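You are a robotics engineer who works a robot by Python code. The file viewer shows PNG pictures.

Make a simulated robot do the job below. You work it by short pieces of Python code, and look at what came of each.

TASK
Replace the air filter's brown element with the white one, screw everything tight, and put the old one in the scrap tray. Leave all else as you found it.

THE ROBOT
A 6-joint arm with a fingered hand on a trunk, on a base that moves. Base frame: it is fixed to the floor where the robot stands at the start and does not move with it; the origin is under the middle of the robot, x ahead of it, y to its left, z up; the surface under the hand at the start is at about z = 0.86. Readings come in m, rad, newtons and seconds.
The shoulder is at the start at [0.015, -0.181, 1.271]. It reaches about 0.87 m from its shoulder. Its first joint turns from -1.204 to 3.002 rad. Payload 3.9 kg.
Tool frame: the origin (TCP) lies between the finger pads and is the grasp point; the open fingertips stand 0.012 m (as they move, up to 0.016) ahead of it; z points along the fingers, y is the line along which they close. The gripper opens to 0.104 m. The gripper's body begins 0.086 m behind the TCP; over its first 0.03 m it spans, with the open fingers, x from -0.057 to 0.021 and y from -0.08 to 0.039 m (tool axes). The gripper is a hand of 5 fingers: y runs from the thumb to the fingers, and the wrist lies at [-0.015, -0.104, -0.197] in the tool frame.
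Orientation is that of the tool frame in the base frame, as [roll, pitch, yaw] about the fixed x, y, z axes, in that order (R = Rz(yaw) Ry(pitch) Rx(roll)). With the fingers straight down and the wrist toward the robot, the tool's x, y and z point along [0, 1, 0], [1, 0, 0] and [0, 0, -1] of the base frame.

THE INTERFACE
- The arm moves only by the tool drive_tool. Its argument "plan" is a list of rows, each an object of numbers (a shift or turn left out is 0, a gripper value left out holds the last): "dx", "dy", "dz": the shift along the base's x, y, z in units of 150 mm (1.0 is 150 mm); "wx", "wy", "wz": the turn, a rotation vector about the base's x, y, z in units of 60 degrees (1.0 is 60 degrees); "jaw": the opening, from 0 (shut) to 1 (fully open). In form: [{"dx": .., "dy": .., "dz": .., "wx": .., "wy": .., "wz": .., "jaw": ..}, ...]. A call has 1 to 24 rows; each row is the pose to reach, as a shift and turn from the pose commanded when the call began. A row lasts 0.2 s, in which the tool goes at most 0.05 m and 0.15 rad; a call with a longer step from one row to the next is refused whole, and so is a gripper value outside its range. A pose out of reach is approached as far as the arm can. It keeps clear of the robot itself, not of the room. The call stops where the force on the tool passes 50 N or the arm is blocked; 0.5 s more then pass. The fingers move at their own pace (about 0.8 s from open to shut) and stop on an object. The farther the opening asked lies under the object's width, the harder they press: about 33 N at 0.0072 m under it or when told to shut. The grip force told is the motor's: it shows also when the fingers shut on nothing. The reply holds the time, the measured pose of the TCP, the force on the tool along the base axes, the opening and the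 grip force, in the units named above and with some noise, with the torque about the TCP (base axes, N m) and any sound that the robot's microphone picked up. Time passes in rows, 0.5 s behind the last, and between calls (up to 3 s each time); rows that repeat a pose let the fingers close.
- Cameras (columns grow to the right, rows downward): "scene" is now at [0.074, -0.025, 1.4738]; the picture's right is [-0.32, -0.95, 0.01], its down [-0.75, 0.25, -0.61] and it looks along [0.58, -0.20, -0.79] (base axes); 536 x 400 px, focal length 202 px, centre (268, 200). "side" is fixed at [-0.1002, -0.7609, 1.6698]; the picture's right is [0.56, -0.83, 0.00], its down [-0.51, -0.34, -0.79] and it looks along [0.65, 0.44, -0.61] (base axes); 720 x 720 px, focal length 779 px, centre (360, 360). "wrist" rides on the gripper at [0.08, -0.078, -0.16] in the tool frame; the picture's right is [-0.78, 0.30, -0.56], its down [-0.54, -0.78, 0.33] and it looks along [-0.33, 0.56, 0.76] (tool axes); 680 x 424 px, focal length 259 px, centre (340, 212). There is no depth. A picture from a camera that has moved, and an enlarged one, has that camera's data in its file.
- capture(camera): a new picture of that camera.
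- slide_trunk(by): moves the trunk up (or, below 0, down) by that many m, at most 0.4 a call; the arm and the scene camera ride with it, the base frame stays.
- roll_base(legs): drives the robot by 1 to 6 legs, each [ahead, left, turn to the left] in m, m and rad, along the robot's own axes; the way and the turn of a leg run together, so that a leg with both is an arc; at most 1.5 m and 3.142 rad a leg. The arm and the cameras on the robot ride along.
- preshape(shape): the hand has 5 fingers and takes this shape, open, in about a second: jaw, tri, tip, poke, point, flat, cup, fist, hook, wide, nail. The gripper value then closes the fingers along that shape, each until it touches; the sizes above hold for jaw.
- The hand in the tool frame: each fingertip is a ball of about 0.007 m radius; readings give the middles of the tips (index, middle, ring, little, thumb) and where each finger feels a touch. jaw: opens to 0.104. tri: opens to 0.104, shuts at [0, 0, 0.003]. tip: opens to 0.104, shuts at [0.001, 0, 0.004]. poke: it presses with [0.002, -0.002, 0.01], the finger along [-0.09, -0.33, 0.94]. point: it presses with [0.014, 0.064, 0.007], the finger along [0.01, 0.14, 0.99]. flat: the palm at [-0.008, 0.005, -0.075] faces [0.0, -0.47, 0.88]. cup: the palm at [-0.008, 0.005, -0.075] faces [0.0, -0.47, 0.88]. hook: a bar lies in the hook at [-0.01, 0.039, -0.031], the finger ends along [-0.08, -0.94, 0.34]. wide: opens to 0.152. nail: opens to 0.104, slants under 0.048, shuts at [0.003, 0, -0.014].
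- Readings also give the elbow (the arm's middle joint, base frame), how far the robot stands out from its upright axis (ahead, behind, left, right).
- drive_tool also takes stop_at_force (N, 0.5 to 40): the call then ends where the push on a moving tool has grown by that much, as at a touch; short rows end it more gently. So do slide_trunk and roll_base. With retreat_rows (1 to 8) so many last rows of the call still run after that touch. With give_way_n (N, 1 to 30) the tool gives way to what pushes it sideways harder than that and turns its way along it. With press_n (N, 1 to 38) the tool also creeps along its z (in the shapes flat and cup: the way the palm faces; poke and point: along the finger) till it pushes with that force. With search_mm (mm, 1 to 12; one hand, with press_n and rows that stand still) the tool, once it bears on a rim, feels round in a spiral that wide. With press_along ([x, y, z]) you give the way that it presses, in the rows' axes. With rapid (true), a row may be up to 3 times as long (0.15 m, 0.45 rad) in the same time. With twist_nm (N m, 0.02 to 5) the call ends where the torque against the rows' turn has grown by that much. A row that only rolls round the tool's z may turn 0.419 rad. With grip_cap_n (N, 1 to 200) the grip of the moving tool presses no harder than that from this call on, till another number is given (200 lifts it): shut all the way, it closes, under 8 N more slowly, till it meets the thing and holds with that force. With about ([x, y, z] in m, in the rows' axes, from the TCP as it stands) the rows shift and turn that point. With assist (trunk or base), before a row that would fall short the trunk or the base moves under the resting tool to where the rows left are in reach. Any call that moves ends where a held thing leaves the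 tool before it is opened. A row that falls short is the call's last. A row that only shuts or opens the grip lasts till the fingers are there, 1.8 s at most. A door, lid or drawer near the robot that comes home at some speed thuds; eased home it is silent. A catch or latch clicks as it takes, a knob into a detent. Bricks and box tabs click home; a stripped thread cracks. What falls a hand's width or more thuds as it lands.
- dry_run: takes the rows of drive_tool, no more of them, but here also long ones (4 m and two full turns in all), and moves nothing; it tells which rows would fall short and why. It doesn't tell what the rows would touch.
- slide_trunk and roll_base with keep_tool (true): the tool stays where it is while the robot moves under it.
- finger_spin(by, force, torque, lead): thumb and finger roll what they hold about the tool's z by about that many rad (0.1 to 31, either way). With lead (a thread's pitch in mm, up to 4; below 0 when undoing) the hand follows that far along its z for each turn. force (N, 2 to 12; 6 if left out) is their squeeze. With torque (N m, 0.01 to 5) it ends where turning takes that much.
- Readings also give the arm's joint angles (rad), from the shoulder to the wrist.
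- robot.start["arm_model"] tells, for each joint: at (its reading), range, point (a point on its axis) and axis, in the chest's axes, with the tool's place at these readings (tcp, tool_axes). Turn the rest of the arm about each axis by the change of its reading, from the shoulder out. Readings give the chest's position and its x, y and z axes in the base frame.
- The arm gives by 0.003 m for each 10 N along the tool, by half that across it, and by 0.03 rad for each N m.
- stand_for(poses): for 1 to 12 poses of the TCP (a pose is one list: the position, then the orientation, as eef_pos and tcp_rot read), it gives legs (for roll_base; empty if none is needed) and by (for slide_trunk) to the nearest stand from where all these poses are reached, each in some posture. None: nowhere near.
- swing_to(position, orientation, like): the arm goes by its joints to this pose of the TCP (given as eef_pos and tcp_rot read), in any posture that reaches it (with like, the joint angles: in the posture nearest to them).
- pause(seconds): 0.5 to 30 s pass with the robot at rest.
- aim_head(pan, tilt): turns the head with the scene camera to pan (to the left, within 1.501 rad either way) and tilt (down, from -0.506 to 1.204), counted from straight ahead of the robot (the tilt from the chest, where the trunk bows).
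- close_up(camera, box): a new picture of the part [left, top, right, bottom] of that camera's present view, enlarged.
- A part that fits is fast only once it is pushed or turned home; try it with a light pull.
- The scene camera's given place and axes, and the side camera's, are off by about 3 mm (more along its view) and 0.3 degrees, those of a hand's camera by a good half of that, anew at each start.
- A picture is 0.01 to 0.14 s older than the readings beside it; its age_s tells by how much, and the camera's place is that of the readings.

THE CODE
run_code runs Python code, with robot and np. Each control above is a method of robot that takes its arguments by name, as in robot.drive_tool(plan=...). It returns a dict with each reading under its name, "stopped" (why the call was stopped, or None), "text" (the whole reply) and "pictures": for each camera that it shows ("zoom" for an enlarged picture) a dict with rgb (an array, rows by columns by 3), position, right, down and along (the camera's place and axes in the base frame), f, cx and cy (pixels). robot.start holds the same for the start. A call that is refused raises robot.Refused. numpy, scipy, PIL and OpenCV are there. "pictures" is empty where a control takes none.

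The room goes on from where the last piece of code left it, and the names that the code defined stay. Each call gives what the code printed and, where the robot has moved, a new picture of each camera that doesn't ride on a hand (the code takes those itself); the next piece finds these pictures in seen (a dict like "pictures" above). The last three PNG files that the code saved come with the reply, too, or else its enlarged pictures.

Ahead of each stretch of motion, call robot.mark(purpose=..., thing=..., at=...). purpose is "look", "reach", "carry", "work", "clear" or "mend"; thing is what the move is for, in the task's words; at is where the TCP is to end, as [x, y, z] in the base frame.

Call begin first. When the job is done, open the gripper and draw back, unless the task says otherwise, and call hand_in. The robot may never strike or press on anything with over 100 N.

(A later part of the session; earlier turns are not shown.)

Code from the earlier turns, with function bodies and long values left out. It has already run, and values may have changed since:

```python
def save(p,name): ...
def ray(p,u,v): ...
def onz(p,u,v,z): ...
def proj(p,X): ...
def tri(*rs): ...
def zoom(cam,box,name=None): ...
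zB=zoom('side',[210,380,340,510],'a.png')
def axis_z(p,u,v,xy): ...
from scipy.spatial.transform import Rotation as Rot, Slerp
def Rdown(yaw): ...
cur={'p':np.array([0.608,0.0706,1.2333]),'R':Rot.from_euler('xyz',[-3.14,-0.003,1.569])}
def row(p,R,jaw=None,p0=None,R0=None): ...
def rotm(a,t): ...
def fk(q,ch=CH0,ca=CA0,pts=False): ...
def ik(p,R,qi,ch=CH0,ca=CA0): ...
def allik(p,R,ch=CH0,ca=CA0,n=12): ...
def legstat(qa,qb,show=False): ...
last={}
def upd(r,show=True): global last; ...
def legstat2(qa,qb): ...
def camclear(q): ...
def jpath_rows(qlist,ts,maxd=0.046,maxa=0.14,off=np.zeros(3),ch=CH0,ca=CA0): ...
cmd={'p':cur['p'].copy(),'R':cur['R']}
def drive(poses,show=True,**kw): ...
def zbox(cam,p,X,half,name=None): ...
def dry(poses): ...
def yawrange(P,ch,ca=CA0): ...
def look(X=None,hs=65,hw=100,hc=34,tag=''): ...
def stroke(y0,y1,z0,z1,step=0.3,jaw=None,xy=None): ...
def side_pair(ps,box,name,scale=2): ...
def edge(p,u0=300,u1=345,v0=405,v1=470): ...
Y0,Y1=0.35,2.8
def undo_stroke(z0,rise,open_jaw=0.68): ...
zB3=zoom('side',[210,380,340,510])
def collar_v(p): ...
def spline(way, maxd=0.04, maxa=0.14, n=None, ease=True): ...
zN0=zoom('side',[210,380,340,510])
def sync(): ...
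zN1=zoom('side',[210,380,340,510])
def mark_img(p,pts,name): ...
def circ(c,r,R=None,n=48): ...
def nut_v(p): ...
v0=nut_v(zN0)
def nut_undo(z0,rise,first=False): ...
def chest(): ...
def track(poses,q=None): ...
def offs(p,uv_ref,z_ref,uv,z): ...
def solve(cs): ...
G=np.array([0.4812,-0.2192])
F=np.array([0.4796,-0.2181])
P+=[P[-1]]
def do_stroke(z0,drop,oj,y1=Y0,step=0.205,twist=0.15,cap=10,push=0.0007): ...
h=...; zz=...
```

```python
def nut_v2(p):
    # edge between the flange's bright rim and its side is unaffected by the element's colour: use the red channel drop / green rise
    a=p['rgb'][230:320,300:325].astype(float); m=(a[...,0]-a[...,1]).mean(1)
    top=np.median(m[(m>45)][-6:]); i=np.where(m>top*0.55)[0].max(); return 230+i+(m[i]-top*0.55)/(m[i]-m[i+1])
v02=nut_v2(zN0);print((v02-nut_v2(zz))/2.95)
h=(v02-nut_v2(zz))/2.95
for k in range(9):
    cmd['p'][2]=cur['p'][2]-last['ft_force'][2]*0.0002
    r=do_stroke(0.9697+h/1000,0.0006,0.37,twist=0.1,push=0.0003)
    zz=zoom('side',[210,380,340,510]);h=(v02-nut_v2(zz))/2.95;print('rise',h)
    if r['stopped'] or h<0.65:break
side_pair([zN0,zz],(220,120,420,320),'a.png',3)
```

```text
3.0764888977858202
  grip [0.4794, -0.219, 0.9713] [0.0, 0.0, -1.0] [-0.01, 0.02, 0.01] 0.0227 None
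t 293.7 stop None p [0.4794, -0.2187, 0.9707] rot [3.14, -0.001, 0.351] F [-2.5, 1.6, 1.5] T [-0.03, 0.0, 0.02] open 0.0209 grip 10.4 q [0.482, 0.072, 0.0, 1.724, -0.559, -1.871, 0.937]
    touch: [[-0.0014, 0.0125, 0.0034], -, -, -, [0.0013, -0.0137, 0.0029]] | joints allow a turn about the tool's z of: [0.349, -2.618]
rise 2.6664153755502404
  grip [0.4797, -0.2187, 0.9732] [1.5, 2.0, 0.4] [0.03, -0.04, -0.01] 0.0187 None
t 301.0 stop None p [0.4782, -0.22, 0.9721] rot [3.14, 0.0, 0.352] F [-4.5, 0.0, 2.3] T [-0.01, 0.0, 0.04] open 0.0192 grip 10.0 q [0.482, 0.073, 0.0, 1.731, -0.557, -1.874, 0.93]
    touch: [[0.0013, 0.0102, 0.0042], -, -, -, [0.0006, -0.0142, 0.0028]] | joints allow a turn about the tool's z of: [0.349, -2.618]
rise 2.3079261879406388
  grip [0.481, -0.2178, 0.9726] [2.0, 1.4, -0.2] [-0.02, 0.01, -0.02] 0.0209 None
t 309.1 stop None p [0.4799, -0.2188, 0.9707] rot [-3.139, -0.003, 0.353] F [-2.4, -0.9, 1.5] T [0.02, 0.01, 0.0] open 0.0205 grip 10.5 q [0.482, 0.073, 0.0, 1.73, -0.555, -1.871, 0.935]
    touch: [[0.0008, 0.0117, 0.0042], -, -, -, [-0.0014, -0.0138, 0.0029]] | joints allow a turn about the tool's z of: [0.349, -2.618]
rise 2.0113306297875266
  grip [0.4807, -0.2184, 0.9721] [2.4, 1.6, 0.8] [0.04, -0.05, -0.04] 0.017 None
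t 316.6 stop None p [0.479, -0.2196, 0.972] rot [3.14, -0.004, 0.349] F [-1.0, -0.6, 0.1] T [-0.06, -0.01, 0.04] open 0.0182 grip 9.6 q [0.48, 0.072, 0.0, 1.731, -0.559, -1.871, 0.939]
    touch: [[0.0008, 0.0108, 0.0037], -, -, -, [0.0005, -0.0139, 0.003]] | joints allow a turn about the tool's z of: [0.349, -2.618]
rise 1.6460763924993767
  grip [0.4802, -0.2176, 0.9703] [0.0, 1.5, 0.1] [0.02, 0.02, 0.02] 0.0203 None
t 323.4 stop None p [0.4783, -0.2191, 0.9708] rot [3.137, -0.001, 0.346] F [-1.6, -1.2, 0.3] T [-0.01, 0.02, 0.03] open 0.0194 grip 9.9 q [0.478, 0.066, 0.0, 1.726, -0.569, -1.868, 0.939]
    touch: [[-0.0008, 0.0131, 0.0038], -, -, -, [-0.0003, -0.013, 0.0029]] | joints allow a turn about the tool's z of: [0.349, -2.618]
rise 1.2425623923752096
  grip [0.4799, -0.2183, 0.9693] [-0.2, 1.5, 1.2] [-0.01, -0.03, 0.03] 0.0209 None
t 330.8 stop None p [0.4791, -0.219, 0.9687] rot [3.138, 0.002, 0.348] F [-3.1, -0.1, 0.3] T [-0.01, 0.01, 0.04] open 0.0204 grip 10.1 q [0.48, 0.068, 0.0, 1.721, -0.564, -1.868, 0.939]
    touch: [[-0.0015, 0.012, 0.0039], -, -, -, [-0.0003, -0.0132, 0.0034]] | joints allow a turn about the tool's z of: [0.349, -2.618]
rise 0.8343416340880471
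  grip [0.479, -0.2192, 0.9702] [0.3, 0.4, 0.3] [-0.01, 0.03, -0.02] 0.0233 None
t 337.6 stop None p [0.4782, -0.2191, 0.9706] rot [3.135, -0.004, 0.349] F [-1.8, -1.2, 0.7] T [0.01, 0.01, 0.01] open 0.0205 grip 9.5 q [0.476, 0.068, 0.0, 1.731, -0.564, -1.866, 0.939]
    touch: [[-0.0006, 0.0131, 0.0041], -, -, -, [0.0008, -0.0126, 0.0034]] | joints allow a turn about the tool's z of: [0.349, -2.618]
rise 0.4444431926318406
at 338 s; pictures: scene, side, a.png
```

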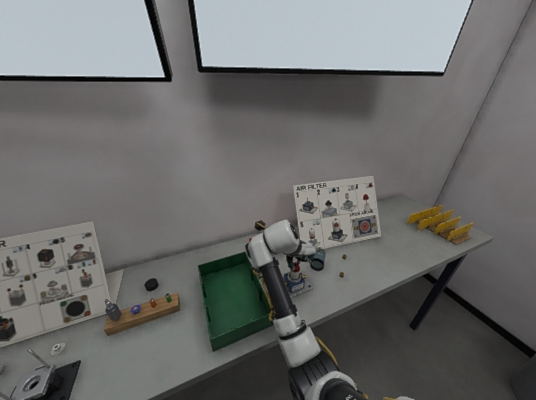

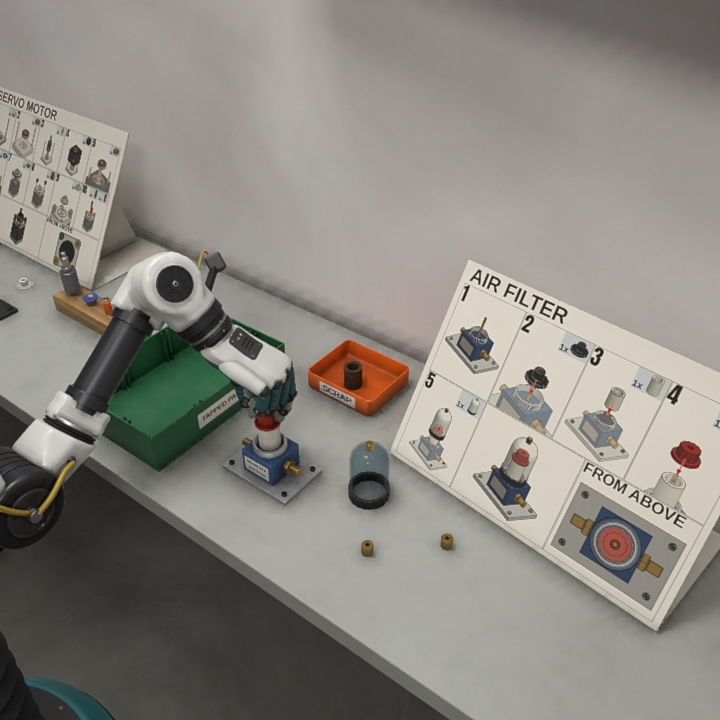

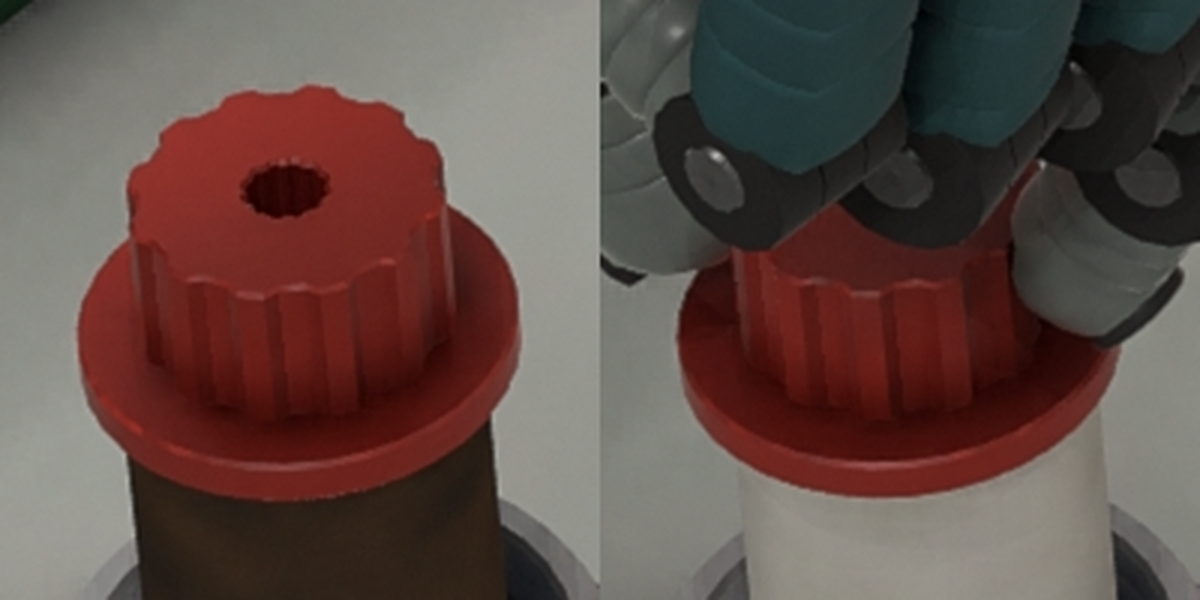

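```python
cmd['p'][2]=cur['p'][2]-last['ft_force'][2]*0.0002
r=do_stroke(0.9695,0.0003,0.37,twist=0.09,push=0.0,step=0.105,cap=16)
print(r['fingertips'])
zz=zoom('side',[210,380,340,510]);h=(v02-nut_v2(zz))/2.95;print('rise',h)
side_pair([zN0,zz],(220,120,420,320),'a.png',3)
w=robot.capture(camera='wrist')['pictures']['wrist'];zbox('wrist',w,cur['p'],45,'b.png')
```

```text
grip [0.4794, -0.2188, 0.9699] [1.3, 0.0, 0.2] [0.0, -0.01, 0.01] 0.0204 None
t 347.4 stop stopped in row 19: the torque grew by the amount asked; the commanded pose is now the measured one p [0.4798, -0.218, 0.9688] rot [-3.134, 0.0, 0.914] F [-1.6, -0.5, -0.5] T [0.01, 0.0, 0.12] open 0.02 grip 15.7 q [0.365, 0.22, 0.0, 1.93, -0.159, -1.751, 0.562]
    touch: [[0.0012, 0.012, 0.0052], -, -, -, [-0.0003, -0.0129, 0.0039]] | joints allow a turn about the tool's z of: [0.873, -2.094] | stopped in row 19: the torque grew by the amount asked; the commanded pose is now the measured one
[[0.0012, 0.0159, 0.0037], [-0.0086, -0.0026, -0.0596], [-0.0252, -0.0045, -0.0648], [-0.0364, -0.0048, -0.0708], [0.0009, -0.0181, 0.0025]]
rise 0.16959531431865088
at 347 s; pictures: scene, side, a.png, b.png
```

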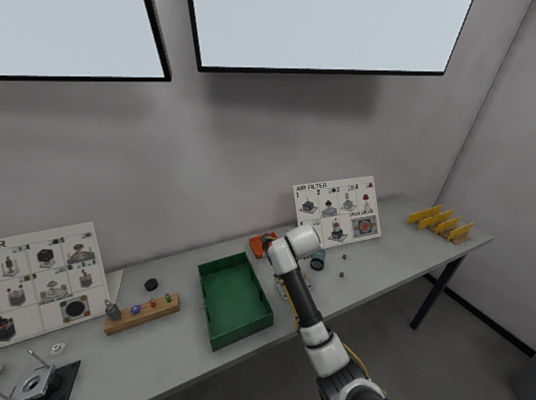

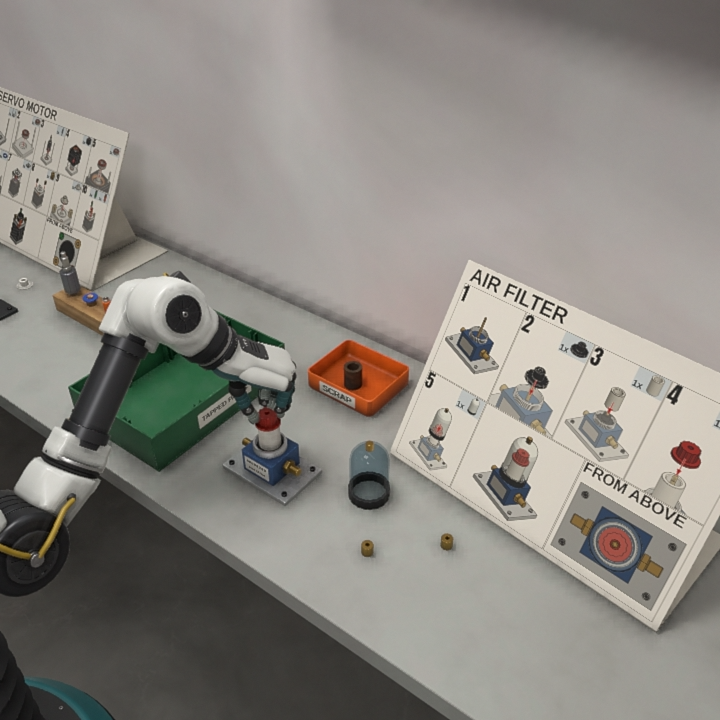

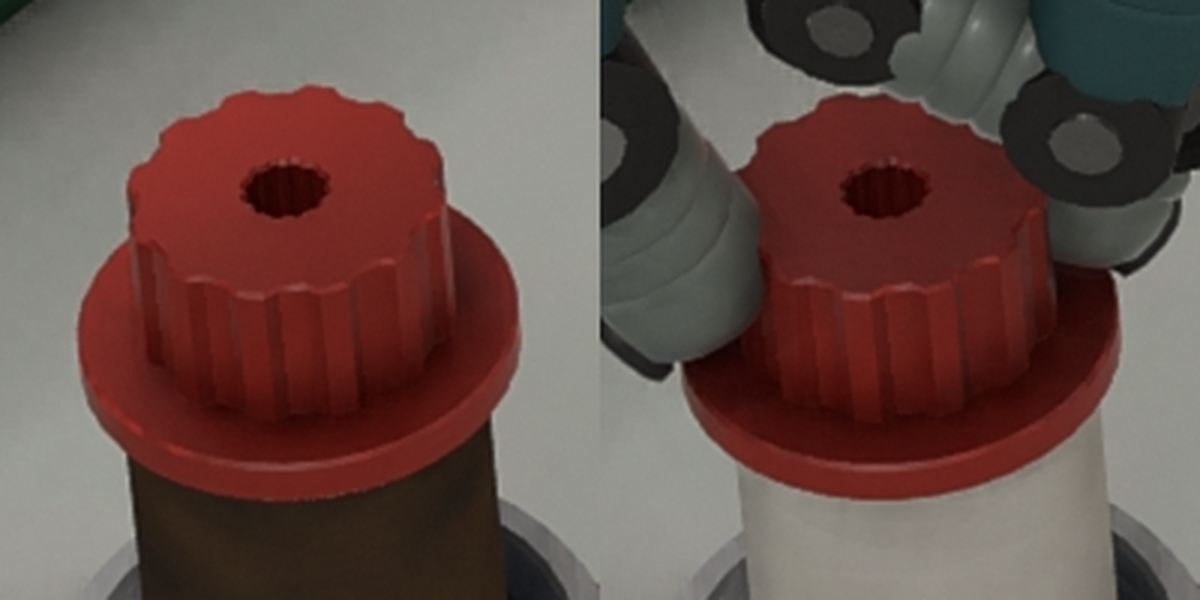

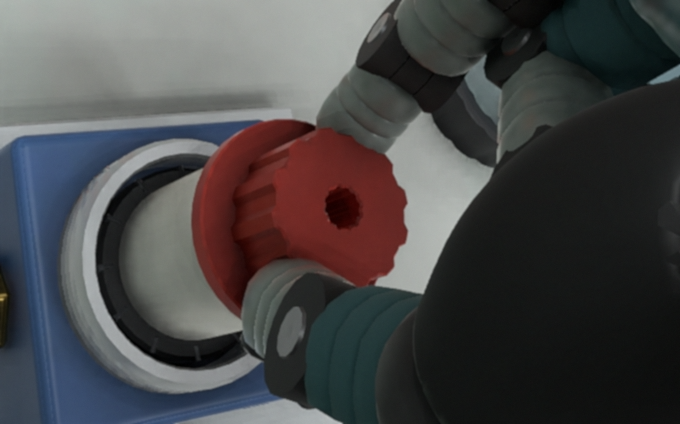

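```python
y=cur['R'].as_euler('xyz')[2]
P=[(cmd['p'].copy(),Rot.from_rotvec([0,0,-a])*cmd['R']) for a in (0.025,0.05,0.075,0.1,0.125)]
r=drive(P,twist_nm=0.08);print(r['fingertips'])
zz2=zoom('side',[210,380,340,510]);h=(v02-nut_v2(zz2))/2.95;print('rise',h)
side_pair([zN0,zz,zz2],(240,150,400,300),'a.png',3)
```

```text
t 348.9 stop None p [0.48, -0.2176, 0.9686] rot [-3.137, -0.005, 0.789] F [-0.3, -0.8, 0.3] T [-0.01, -0.01, 0.15] open 0.02 grip 16.3 q [0.384, 0.176, 0.0, 1.895, -0.262, -1.768, 0.639]
    touch: [[0.0014, 0.0112, 0.0037], -, -, -, [-0.0006, -0.0125, 0.0035]] | joints allow a turn about the tool's z of: [0.698, -2.269]
[[0.0012, 0.0159, 0.0037], [-0.0086, -0.0026, -0.0596], [-0.0252, -0.0045, -0.0648], [-0.0364, -0.0048, -0.0708], [-0.0002, -0.018, 0.0028]]
rise 0.1587658289160333
at 349 s; pictures: scene, side, a.png
```

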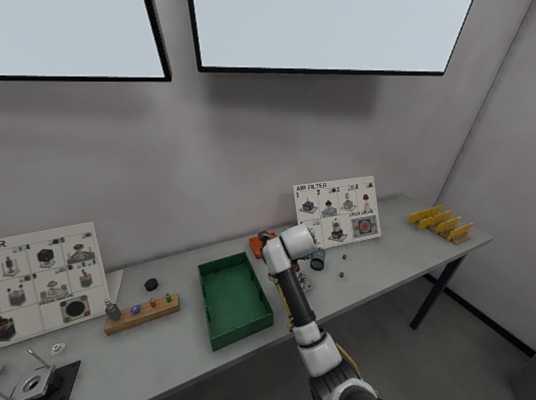

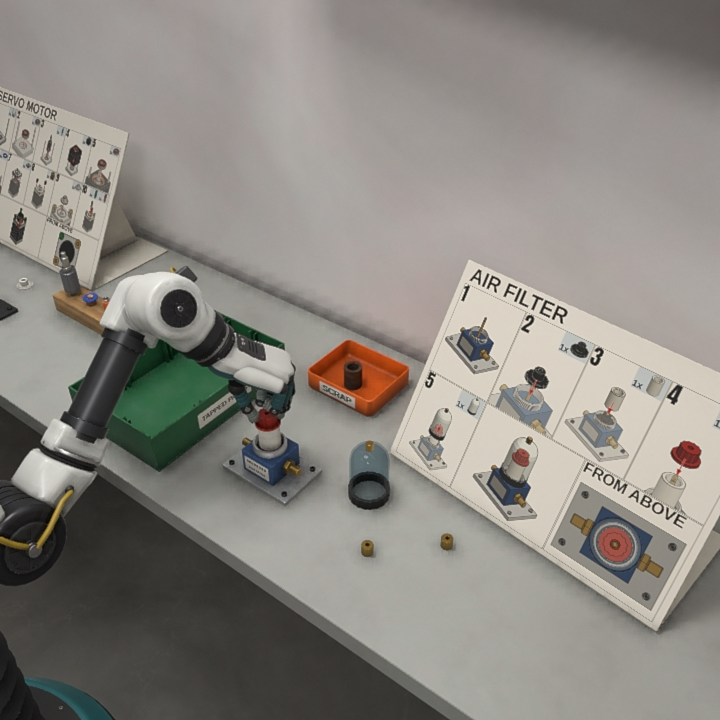

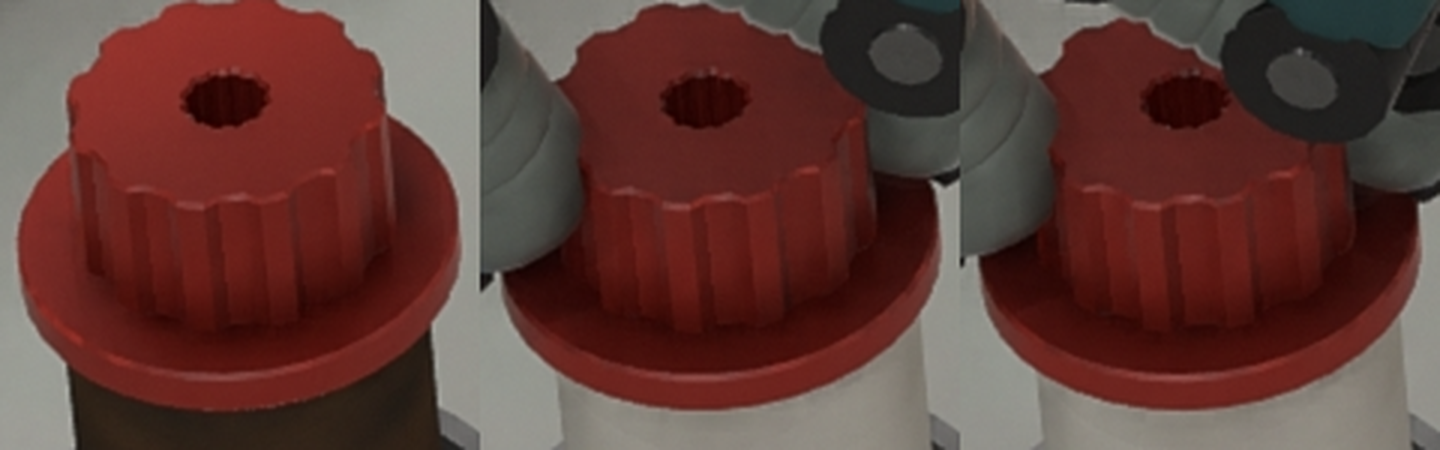

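```python
def rim(p):
    a=p['rgb'].astype(float); out=[]
    for u0 in (300,310,320,330):
        g=a[262:282,u0:u0+10,1].mean(1)+a[262:282,u0:u0+10,2].mean(1)
        i=int(np.argmax(g[2:-2]))+2; d=(g[i-1]-g[i+1])/(2*(g[i-1]-2*g[i]+g[i+1])); out.append(262+i+d)
    return np.array(out)
def hole(p):
    a=p['rgb'][168:200,295:336,0].astype(float); bg=np.median(a[[0,-1]]); m=np.clip((bg*0.85-a)/(bg*0.25),0,1)
    vv,uu=np.mgrid[168:200,295:336]; return np.array([(m*uu).sum(),(m*vv).sum()])/m.sum()
for p in (zN0,zN1,zz,zz2): print(rim(p),hole(p))
fs=[robot.pause.__name__]
```

```text
[275.0511 275.4223 274.4763 273.0364] [314.657  183.1437]
[274.7035 274.9122 274.3028 272.9703] [314.1904 182.6882]
[275.3612 275.4589 274.8596 273.2555] [314.2928 183.5274]
[275.3727 275.4388 274.9425 273.2436] [318.7717 181.3177]
at 349 s; pictures: none, as the robot has not moved
```

```python
robot.mark(purpose='clear',thing='red nut',at=[*F,1.0])
y=cur['R'].as_euler('xyz')[2]
P=[(cmd['p'].copy(),cmd['R'],0.42)]
P+=spline([([*F,0.995],y+0.08,0.45),([0.495,-0.27,1.01],1.35,0.7),([0.519,-0.352,0.998],1.85,0.95),([0.5215,-0.3605,0.985],2.0,1.0)],maxd=0.035)
d=dry(P);print(len(P),d)
if d.startswith('every'):
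    robot.mark(purpose='reach',thing='air filter bowl',at=[0.5215,-0.3605,0.914])
    r=drive(P)
    r=upd(robot.preshape(shape='tri'))
    L=look([0.5215,-0.3605,0.92],hs=65,hw=75)
    sc=robot.capture(camera='scene')['pictures']['scene'];zbox('scene',sc,[0.49,-0.27,0.92],40,'b.png')
```

```text
12 every row is in reach
t 352.5 stop None p [0.5206, -0.3617, 0.986] rot [3.14, -0.008, 1.999] F [0.0, -0.6, -0.4] T [0.0, -0.01, 0.03] open 0.0974 grip 0.2 q [0.578, 0.829, 0.0, 1.393, 1.101, -1.449, -0.518]
    joints allow a turn about the tool's z of: [2.793, -0.698]
t 353.6 stop None p [0.5205, -0.3614, 0.9862] rot [3.14, -0.008, 1.997] F [-0.3, 1.2, -1.0] T [0.01, 0.01, -0.03] open 0.0924 grip 0.0 q [0.576, 0.829, 0.0, 1.396, 1.098, -1.447, -0.513]
at 356 s; pictures: scene, side, a.png, c.png, b.png
```

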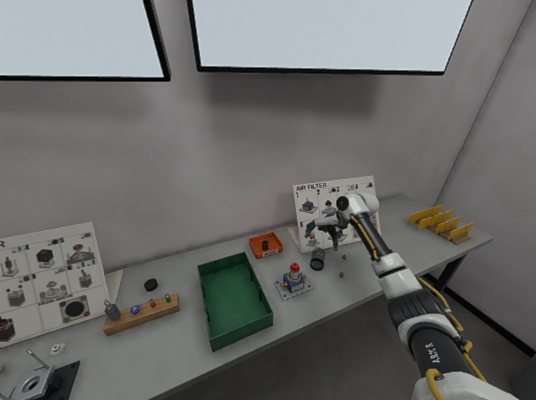

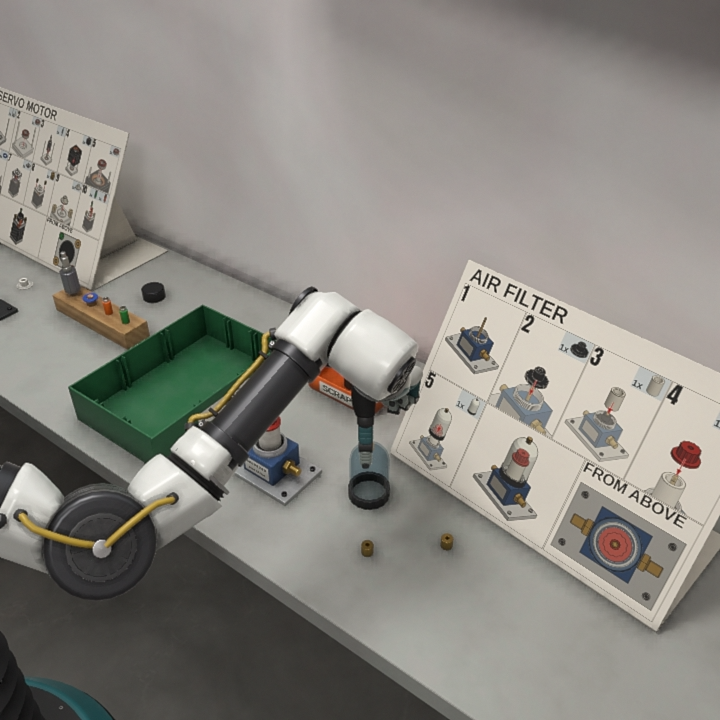

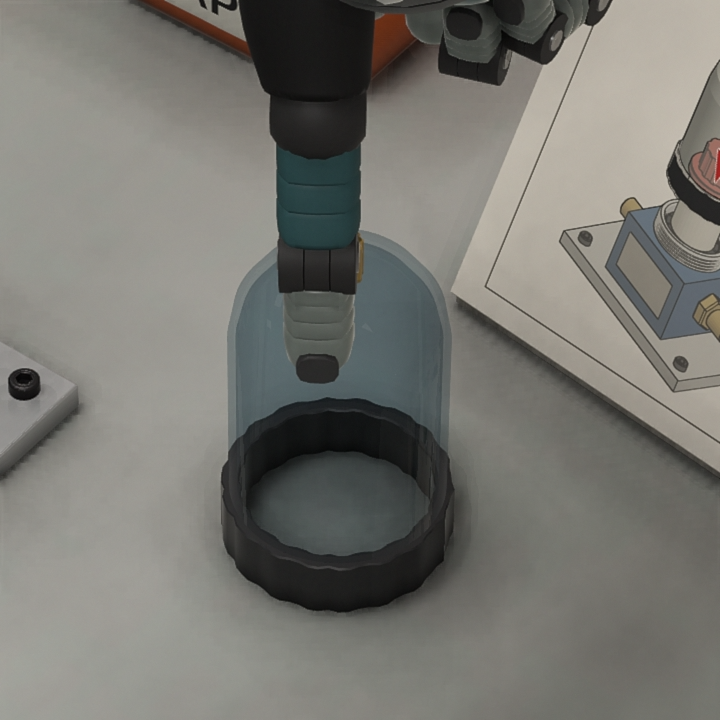

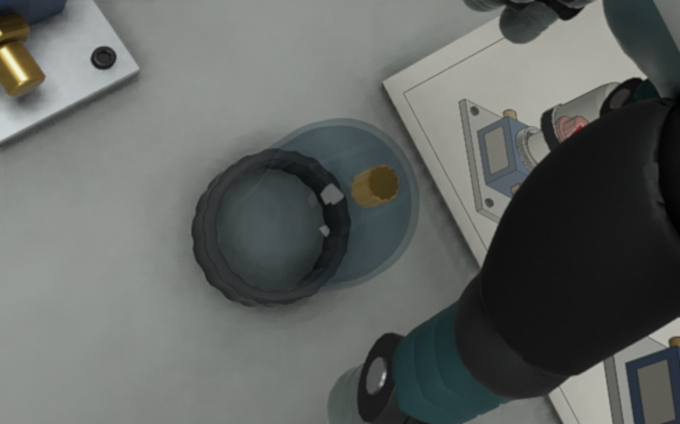

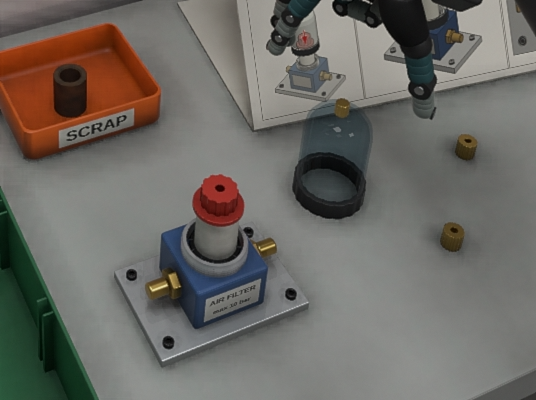

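```python
c1=tri(ray(L[2],275,226),ray(L[0],338,482));c2=onz(L[2],384,182,0.963);print(c1,c2,onz(L[2],275,226,0.880))
B2=(c1[0][:2]+c2[:2])/2+np.array([0.0004,-0.0008]);print(B2)
if np.linalg.norm(B2-[0.5215,-0.3605])<0.004:
    cmd['p']=cur['p'].copy();cmd['R']=cur['R']
    P=[(np.array([*B2,z]),Rdown(2.0),j) for z,j in ((0.975,0.95),(0.955,0.85),(0.935,0.76),(0.921,0.72),(0.9155,0.7),(0.9155,0.7))]+[(np.array([*B2,0.9155]),Rdown(2.0),0.0)]
    r=drive(P,grip_cap_n=15);print(r['fingertips'])
    pBg=cur['p'].copy()
    L=look([*B2,0.9])
```

```text
(array([ 0.5184, -0.3556,  0.8765]), [0.0008687122324304266, 0.0008687122324303612]) [ 0.5177 -0.3554  0.963 ] [ 0.5163 -0.3547  0.88  ]
[ 0.5185 -0.3563]
at 356 s; pictures: none, as the robot has not moved
```

```python
B2=np.array([0.519,-0.3568])
cmd['p']=cur['p'].copy();cmd['R']=cur['R']
P=[(np.array([*B2,z]),Rdown(2.0),j) for z,j in ((0.975,0.95),(0.955,0.85),(0.935,0.76),(0.921,0.72),(0.9155,0.7),(0.9155,0.7))]+[(np.array([*B2,0.9155]),Rdown(2.0),0.0)]
r=drive(P,grip_cap_n=15);print(r['fingertips'])
pBg=cur['p'].copy()
L=look([*B2,0.9])
```

```text
t 361.3 stop None p [0.5193, -0.3575, 0.9133] rot [-3.141, 0.001, 2.003] F [0.7, 0.7, 0.0] T [0.04, -0.01, -0.01] open 0.0451 grip 15.4 q [0.49, 0.763, 0.0, 1.326, 1.058, -1.319, -0.606]
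    mean force: [-0.07, 0.11, 0.01] | touch: [[0.0079, 0.025, 0.0033], [-0.0072, 0.0248, 0.0041], -, -, [0.0, -0.0279, 0.0034]] | joints allow a turn about the tool's z of: [2.793, -0.698]
[[0.0089, 0.029, 0.004], [-0.0093, 0.0282, 0.0037], [-0.0249, -0.0071, -0.0611], [-0.0365, -0.0074, -0.0673], [0.0001, -0.0318, 0.0027]]
at 361 s; pictures: scene, side, a.png, b.png, c.png
```

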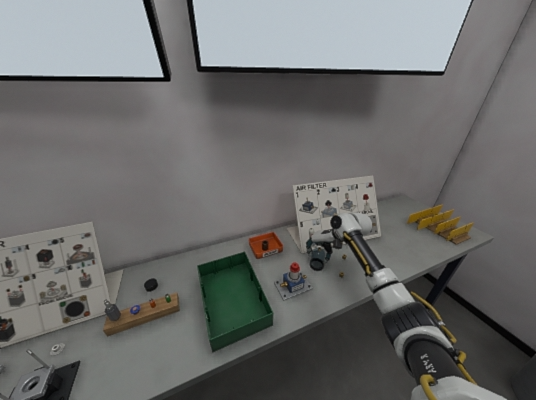

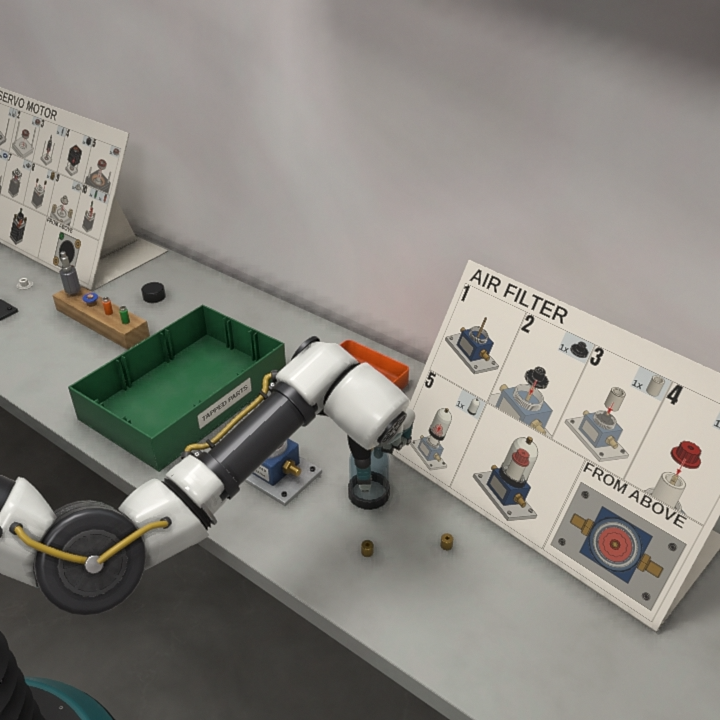

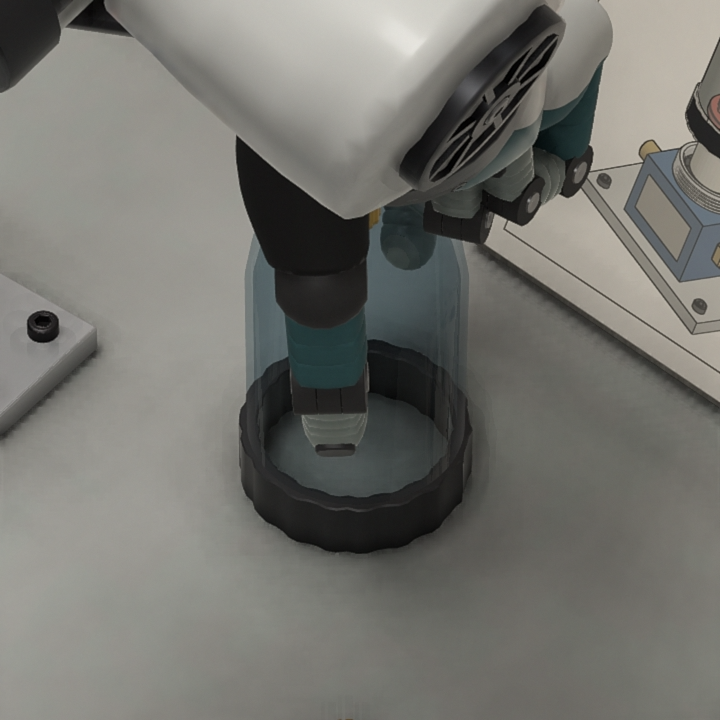

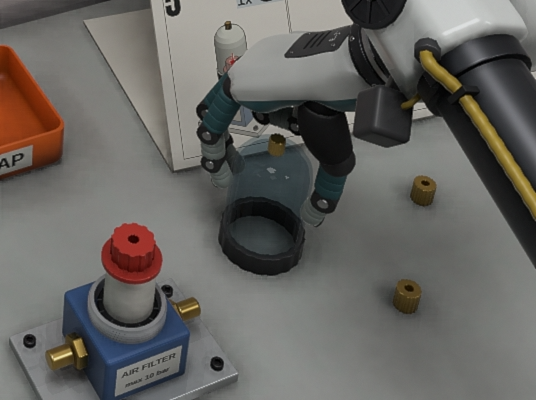

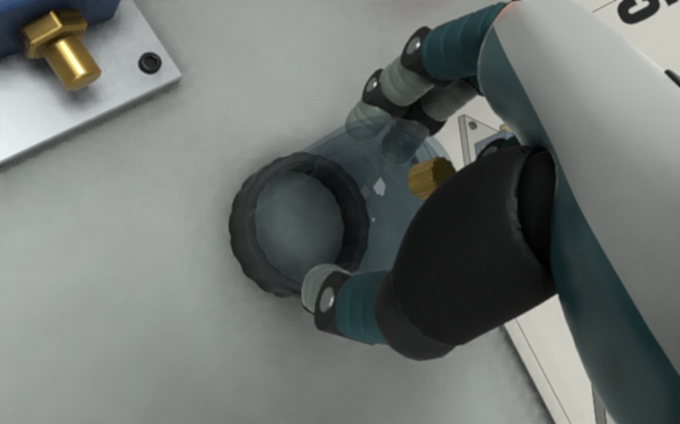

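```python
cmd['p']=cur['p'].copy()
G=np.array([0.4802,-0.2175])
robot.mark(purpose='carry',thing='air filter bowl',at=[*G,0.966])
P=spline([([0.519,-0.355,0.95],2.02),([0.512,-0.33,1.02],2.15),([0.488,-0.255,1.046],2.45),([*G,1.038],2.62),([*G,1.02],2.72),([*G,0.982],2.8)],maxd=0.026)
for p in P: print(p[0])
d=dry(P);print(len(P),d)
if d.startswith('every'):
    r=drive(P)
    L=look([*F,0.93],hs=45,hw=55,hc=22)
```

```text
[ 0.5192 -0.3568  0.9305]
[ 0.519  -0.3552  0.9484]
[ 0.5184 -0.3521  0.9676]
[ 0.5168 -0.3465  0.9881]
[ 0.5142 -0.3377  1.0093]
[ 0.5093 -0.3214  1.0266]
[ 0.5017 -0.2995  1.0371]
[ 0.4941 -0.2762  1.0437]
[ 0.4874 -0.2527  1.046 ]
[ 0.4827 -0.2302  1.0435]
[ 0.4802 -0.2175  1.0358]
[ 0.4802 -0.2175  1.0172]
[ 0.4802 -0.2175  0.9992]
[ 0.4802 -0.2175  0.982 ]
14 every row is in reach
t 364.6 stop None p [0.4801, -0.2163, 0.9832] rot [3.138, 0.005, 2.8] F [0.6, -0.5, -0.1] T [0.0, 0.0, 0.01] open 0.0443 grip 14.5 q [0.562, 0.672, 0.0, 1.625, 1.306, -1.824, -0.935]
    touch: [[0.0082, 0.0253, 0.0035], [-0.0062, 0.0258, 0.0035], -, -, [0.0018, -0.0272, 0.0031]] | joints allow a turn about the tool's z of: [2.793, -0.175]
at 365 s; pictures: scene, side, a.png, b.png, c.png
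```

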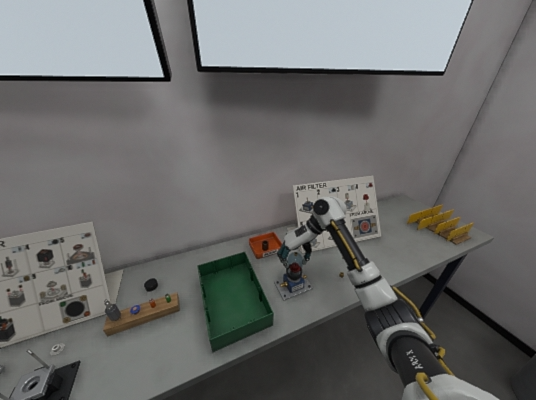

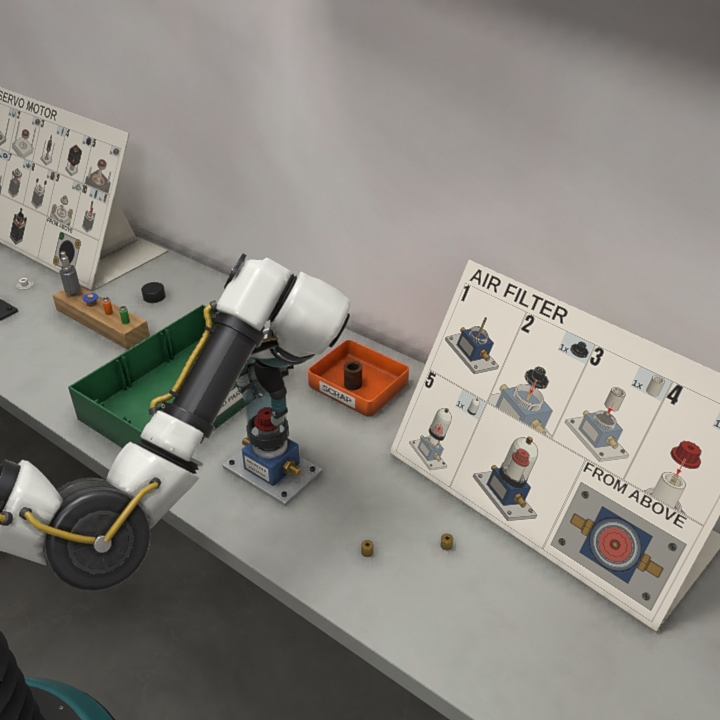

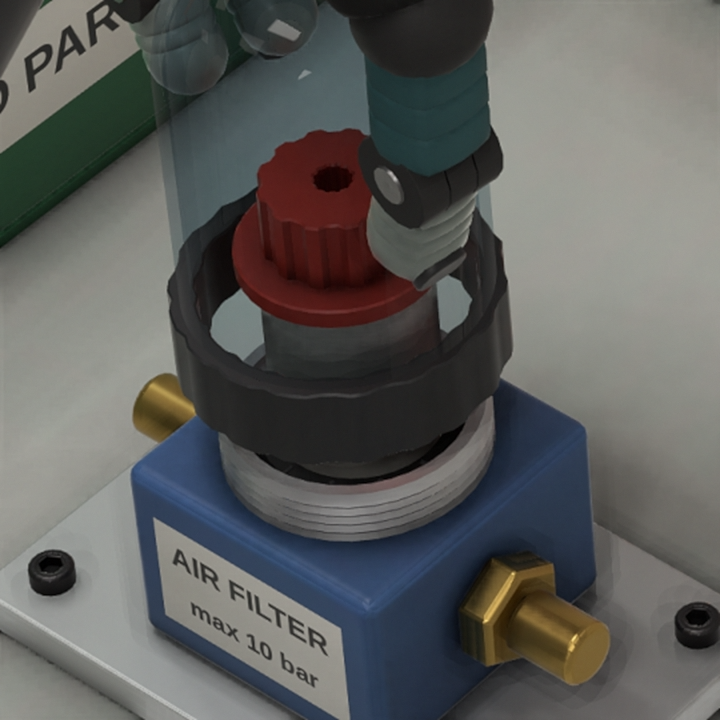

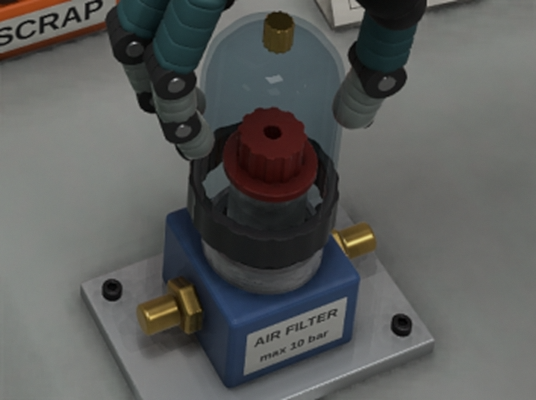

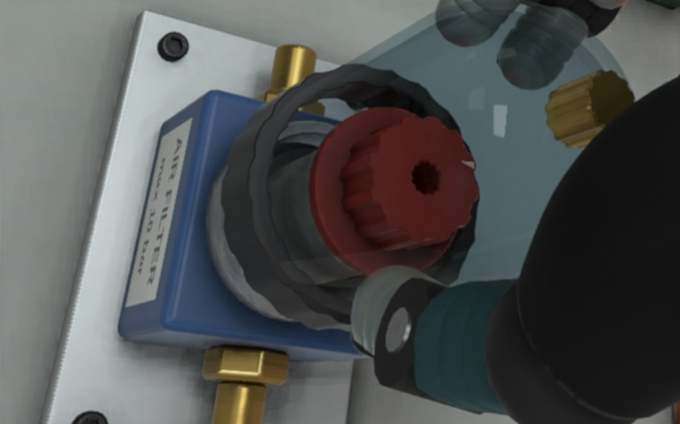

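```python
cmd['p']=cur['p'].copy()
G=np.array([0.480,-0.2179])
P=[(np.array([*G,z]),Rdown(2.8)) for z in (0.980,0.977,0.974,0.9715,0.969,0.967,0.965,0.963,0.961,0.959)]
r=drive(P,stop_at_force=3)
zz=zoom('side',[210,380,340,510]);print(collar_v(zz));side_pair([zB,zz],(190,280,470,480),'a.png')
sc=robot.capture(camera='scene')['pictures']['scene'];zbox('scene',sc,[*F,0.94],24,'b.png')
```

```text
t 366.7 stop stopped in row 8: the force on the tool changed by as much as was asked; the commanded pose now lies on the row's line, as far along as the tool got p [0.4791, -0.2175, 0.968] rot [3.141, 0.005, 2.797] F [-1.1, 2.8, 0.8] T [0.01, 0.01, -0.01] open 0.0442 grip 15.5 q [0.541, 0.665, 0.0, 1.606, 1.29, -1.801, -0.967]
    touch: [[0.0085, 0.0249, 0.0037], [-0.0067, 0.0255, 0.0048], -, -, [0.0026, -0.0273, 0.0035]] | joints allow a turn about the tool's z of: [2.793, -0.175] | stopped in row 8: the force on the tool changed by as much as was asked; the commanded pose now lies on the row's line, as far along as the tool got
382
at 367 s; pictures: scene, side, a.png, b.png
```

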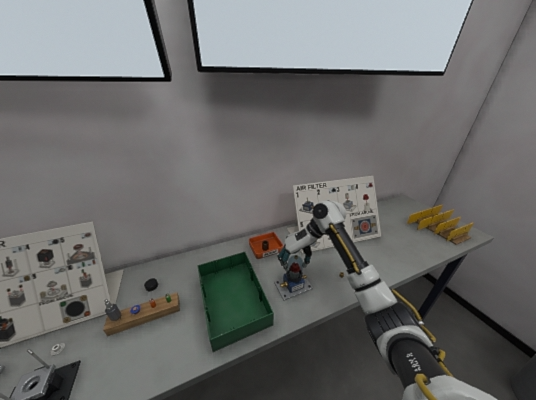

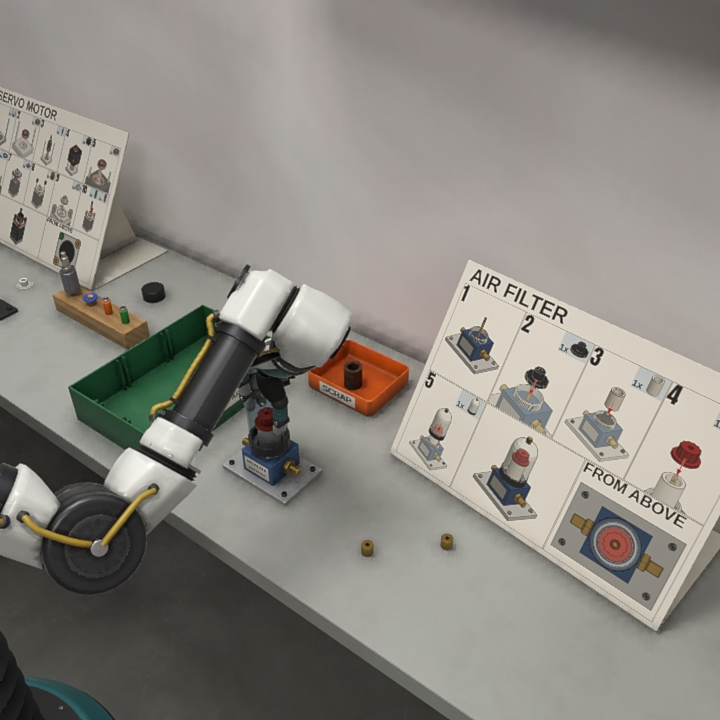

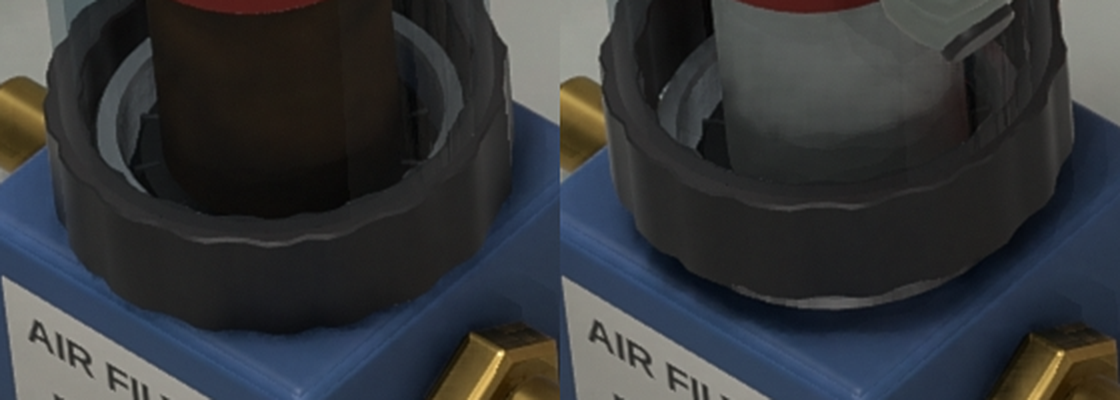

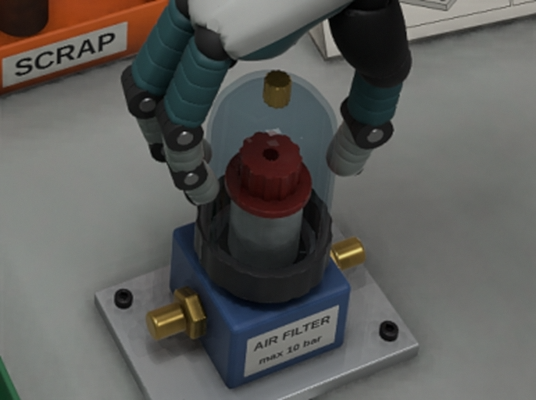

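```python
def collar_h(p):
    from scipy.ndimage import gaussian_filter1d as g
    a=p['rgb'][355:415,295:350].astype(float).mean(2).mean(1)
    hh=g(a,1.0)-g(a,4); i=int(np.argmax(hh[20:-6]))+20
    return 355+i+(hh[i-1]-hh[i+1])/(2*(hh[i-1]-2*hh[i]+hh[i+1]))
c0=collar_h(zB);print(c0,collar_h(zz),collar_h(zB3))
cmd['p']=cur['p'].copy()
F=np.array([0.4796,-0.2176])
robot.mark(purpose='work',thing='air filter bowl (screw on)',at=[*F,0.961])
P=[(np.array([*F,0.967]),Rdown(2.8))]+stroke(Y1,Y0,0.967,0.9657,0.205)
r=drive(P,twist_nm=0.3)
zz=zoom('side',[210,380,340,510]);h=(c0-collar_h(zz))/2.87;print('rise',h)
zs=[zz]
if not r['stopped']:
    cmd['p'][2]=cur['p'][2]-last['ft_force'][2]*0.0002
    r=do_stroke(0.961+h/1000,0.0011,0.68,twist=0.3,cap=15,push=0.0007)
    zz=zoom('side',[210,380,340,510]);h=(c0-collar_h(zz))/2.87;print('rise',h);zs.append(zz)
side_pair([zB]+zs,(190,280,470,480),'a.png')
```

```text
399.7591867360555 382.61993338136 394.37646597128264
t 369.7 stop None p [0.4786, -0.2194, 0.9678] rot [3.137, -0.006, 0.349] F [-1.0, -2.2, 0.4] T [0.01, 0.04, 0.04] open 0.0441 grip 14.8 q [0.475, 0.066, 0.0, 1.723, -0.565, -1.859, 0.944]
    touch: [[0.0076, 0.025, 0.0035], [-0.0071, 0.0251, 0.0046], -, -, [-0.0001, -0.0262, 0.0026]] | joints allow a turn about the tool's z of: [0.349, -2.618]
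rise 5.427806625148895
  grip [0.4815, -0.2171, 0.9647] [0.2, 0.2, 0.4] [0.01, -0.03, 0.01] 0.0455 None
t 377.2 stop None p [0.4784, -0.2203, 0.9643] rot [3.137, -0.002, 0.351] F [-2.5, -3.4, 2.6] T [-0.05, 0.0, 0.06] open 0.0446 grip 15.4 q [0.468, 0.068, 0.0, 1.719, -0.564, -1.85, 0.948]
    touch: [[0.0063, 0.0253, 0.0036], [-0.0066, 0.0235, 0.0039], -, -, [0.0, -0.0282, 0.0036]] | joints allow a turn about the tool's z of: [0.349, -2.618]
rise 4.255840992695237
at 377 s; pictures: scene, side, a.png
```

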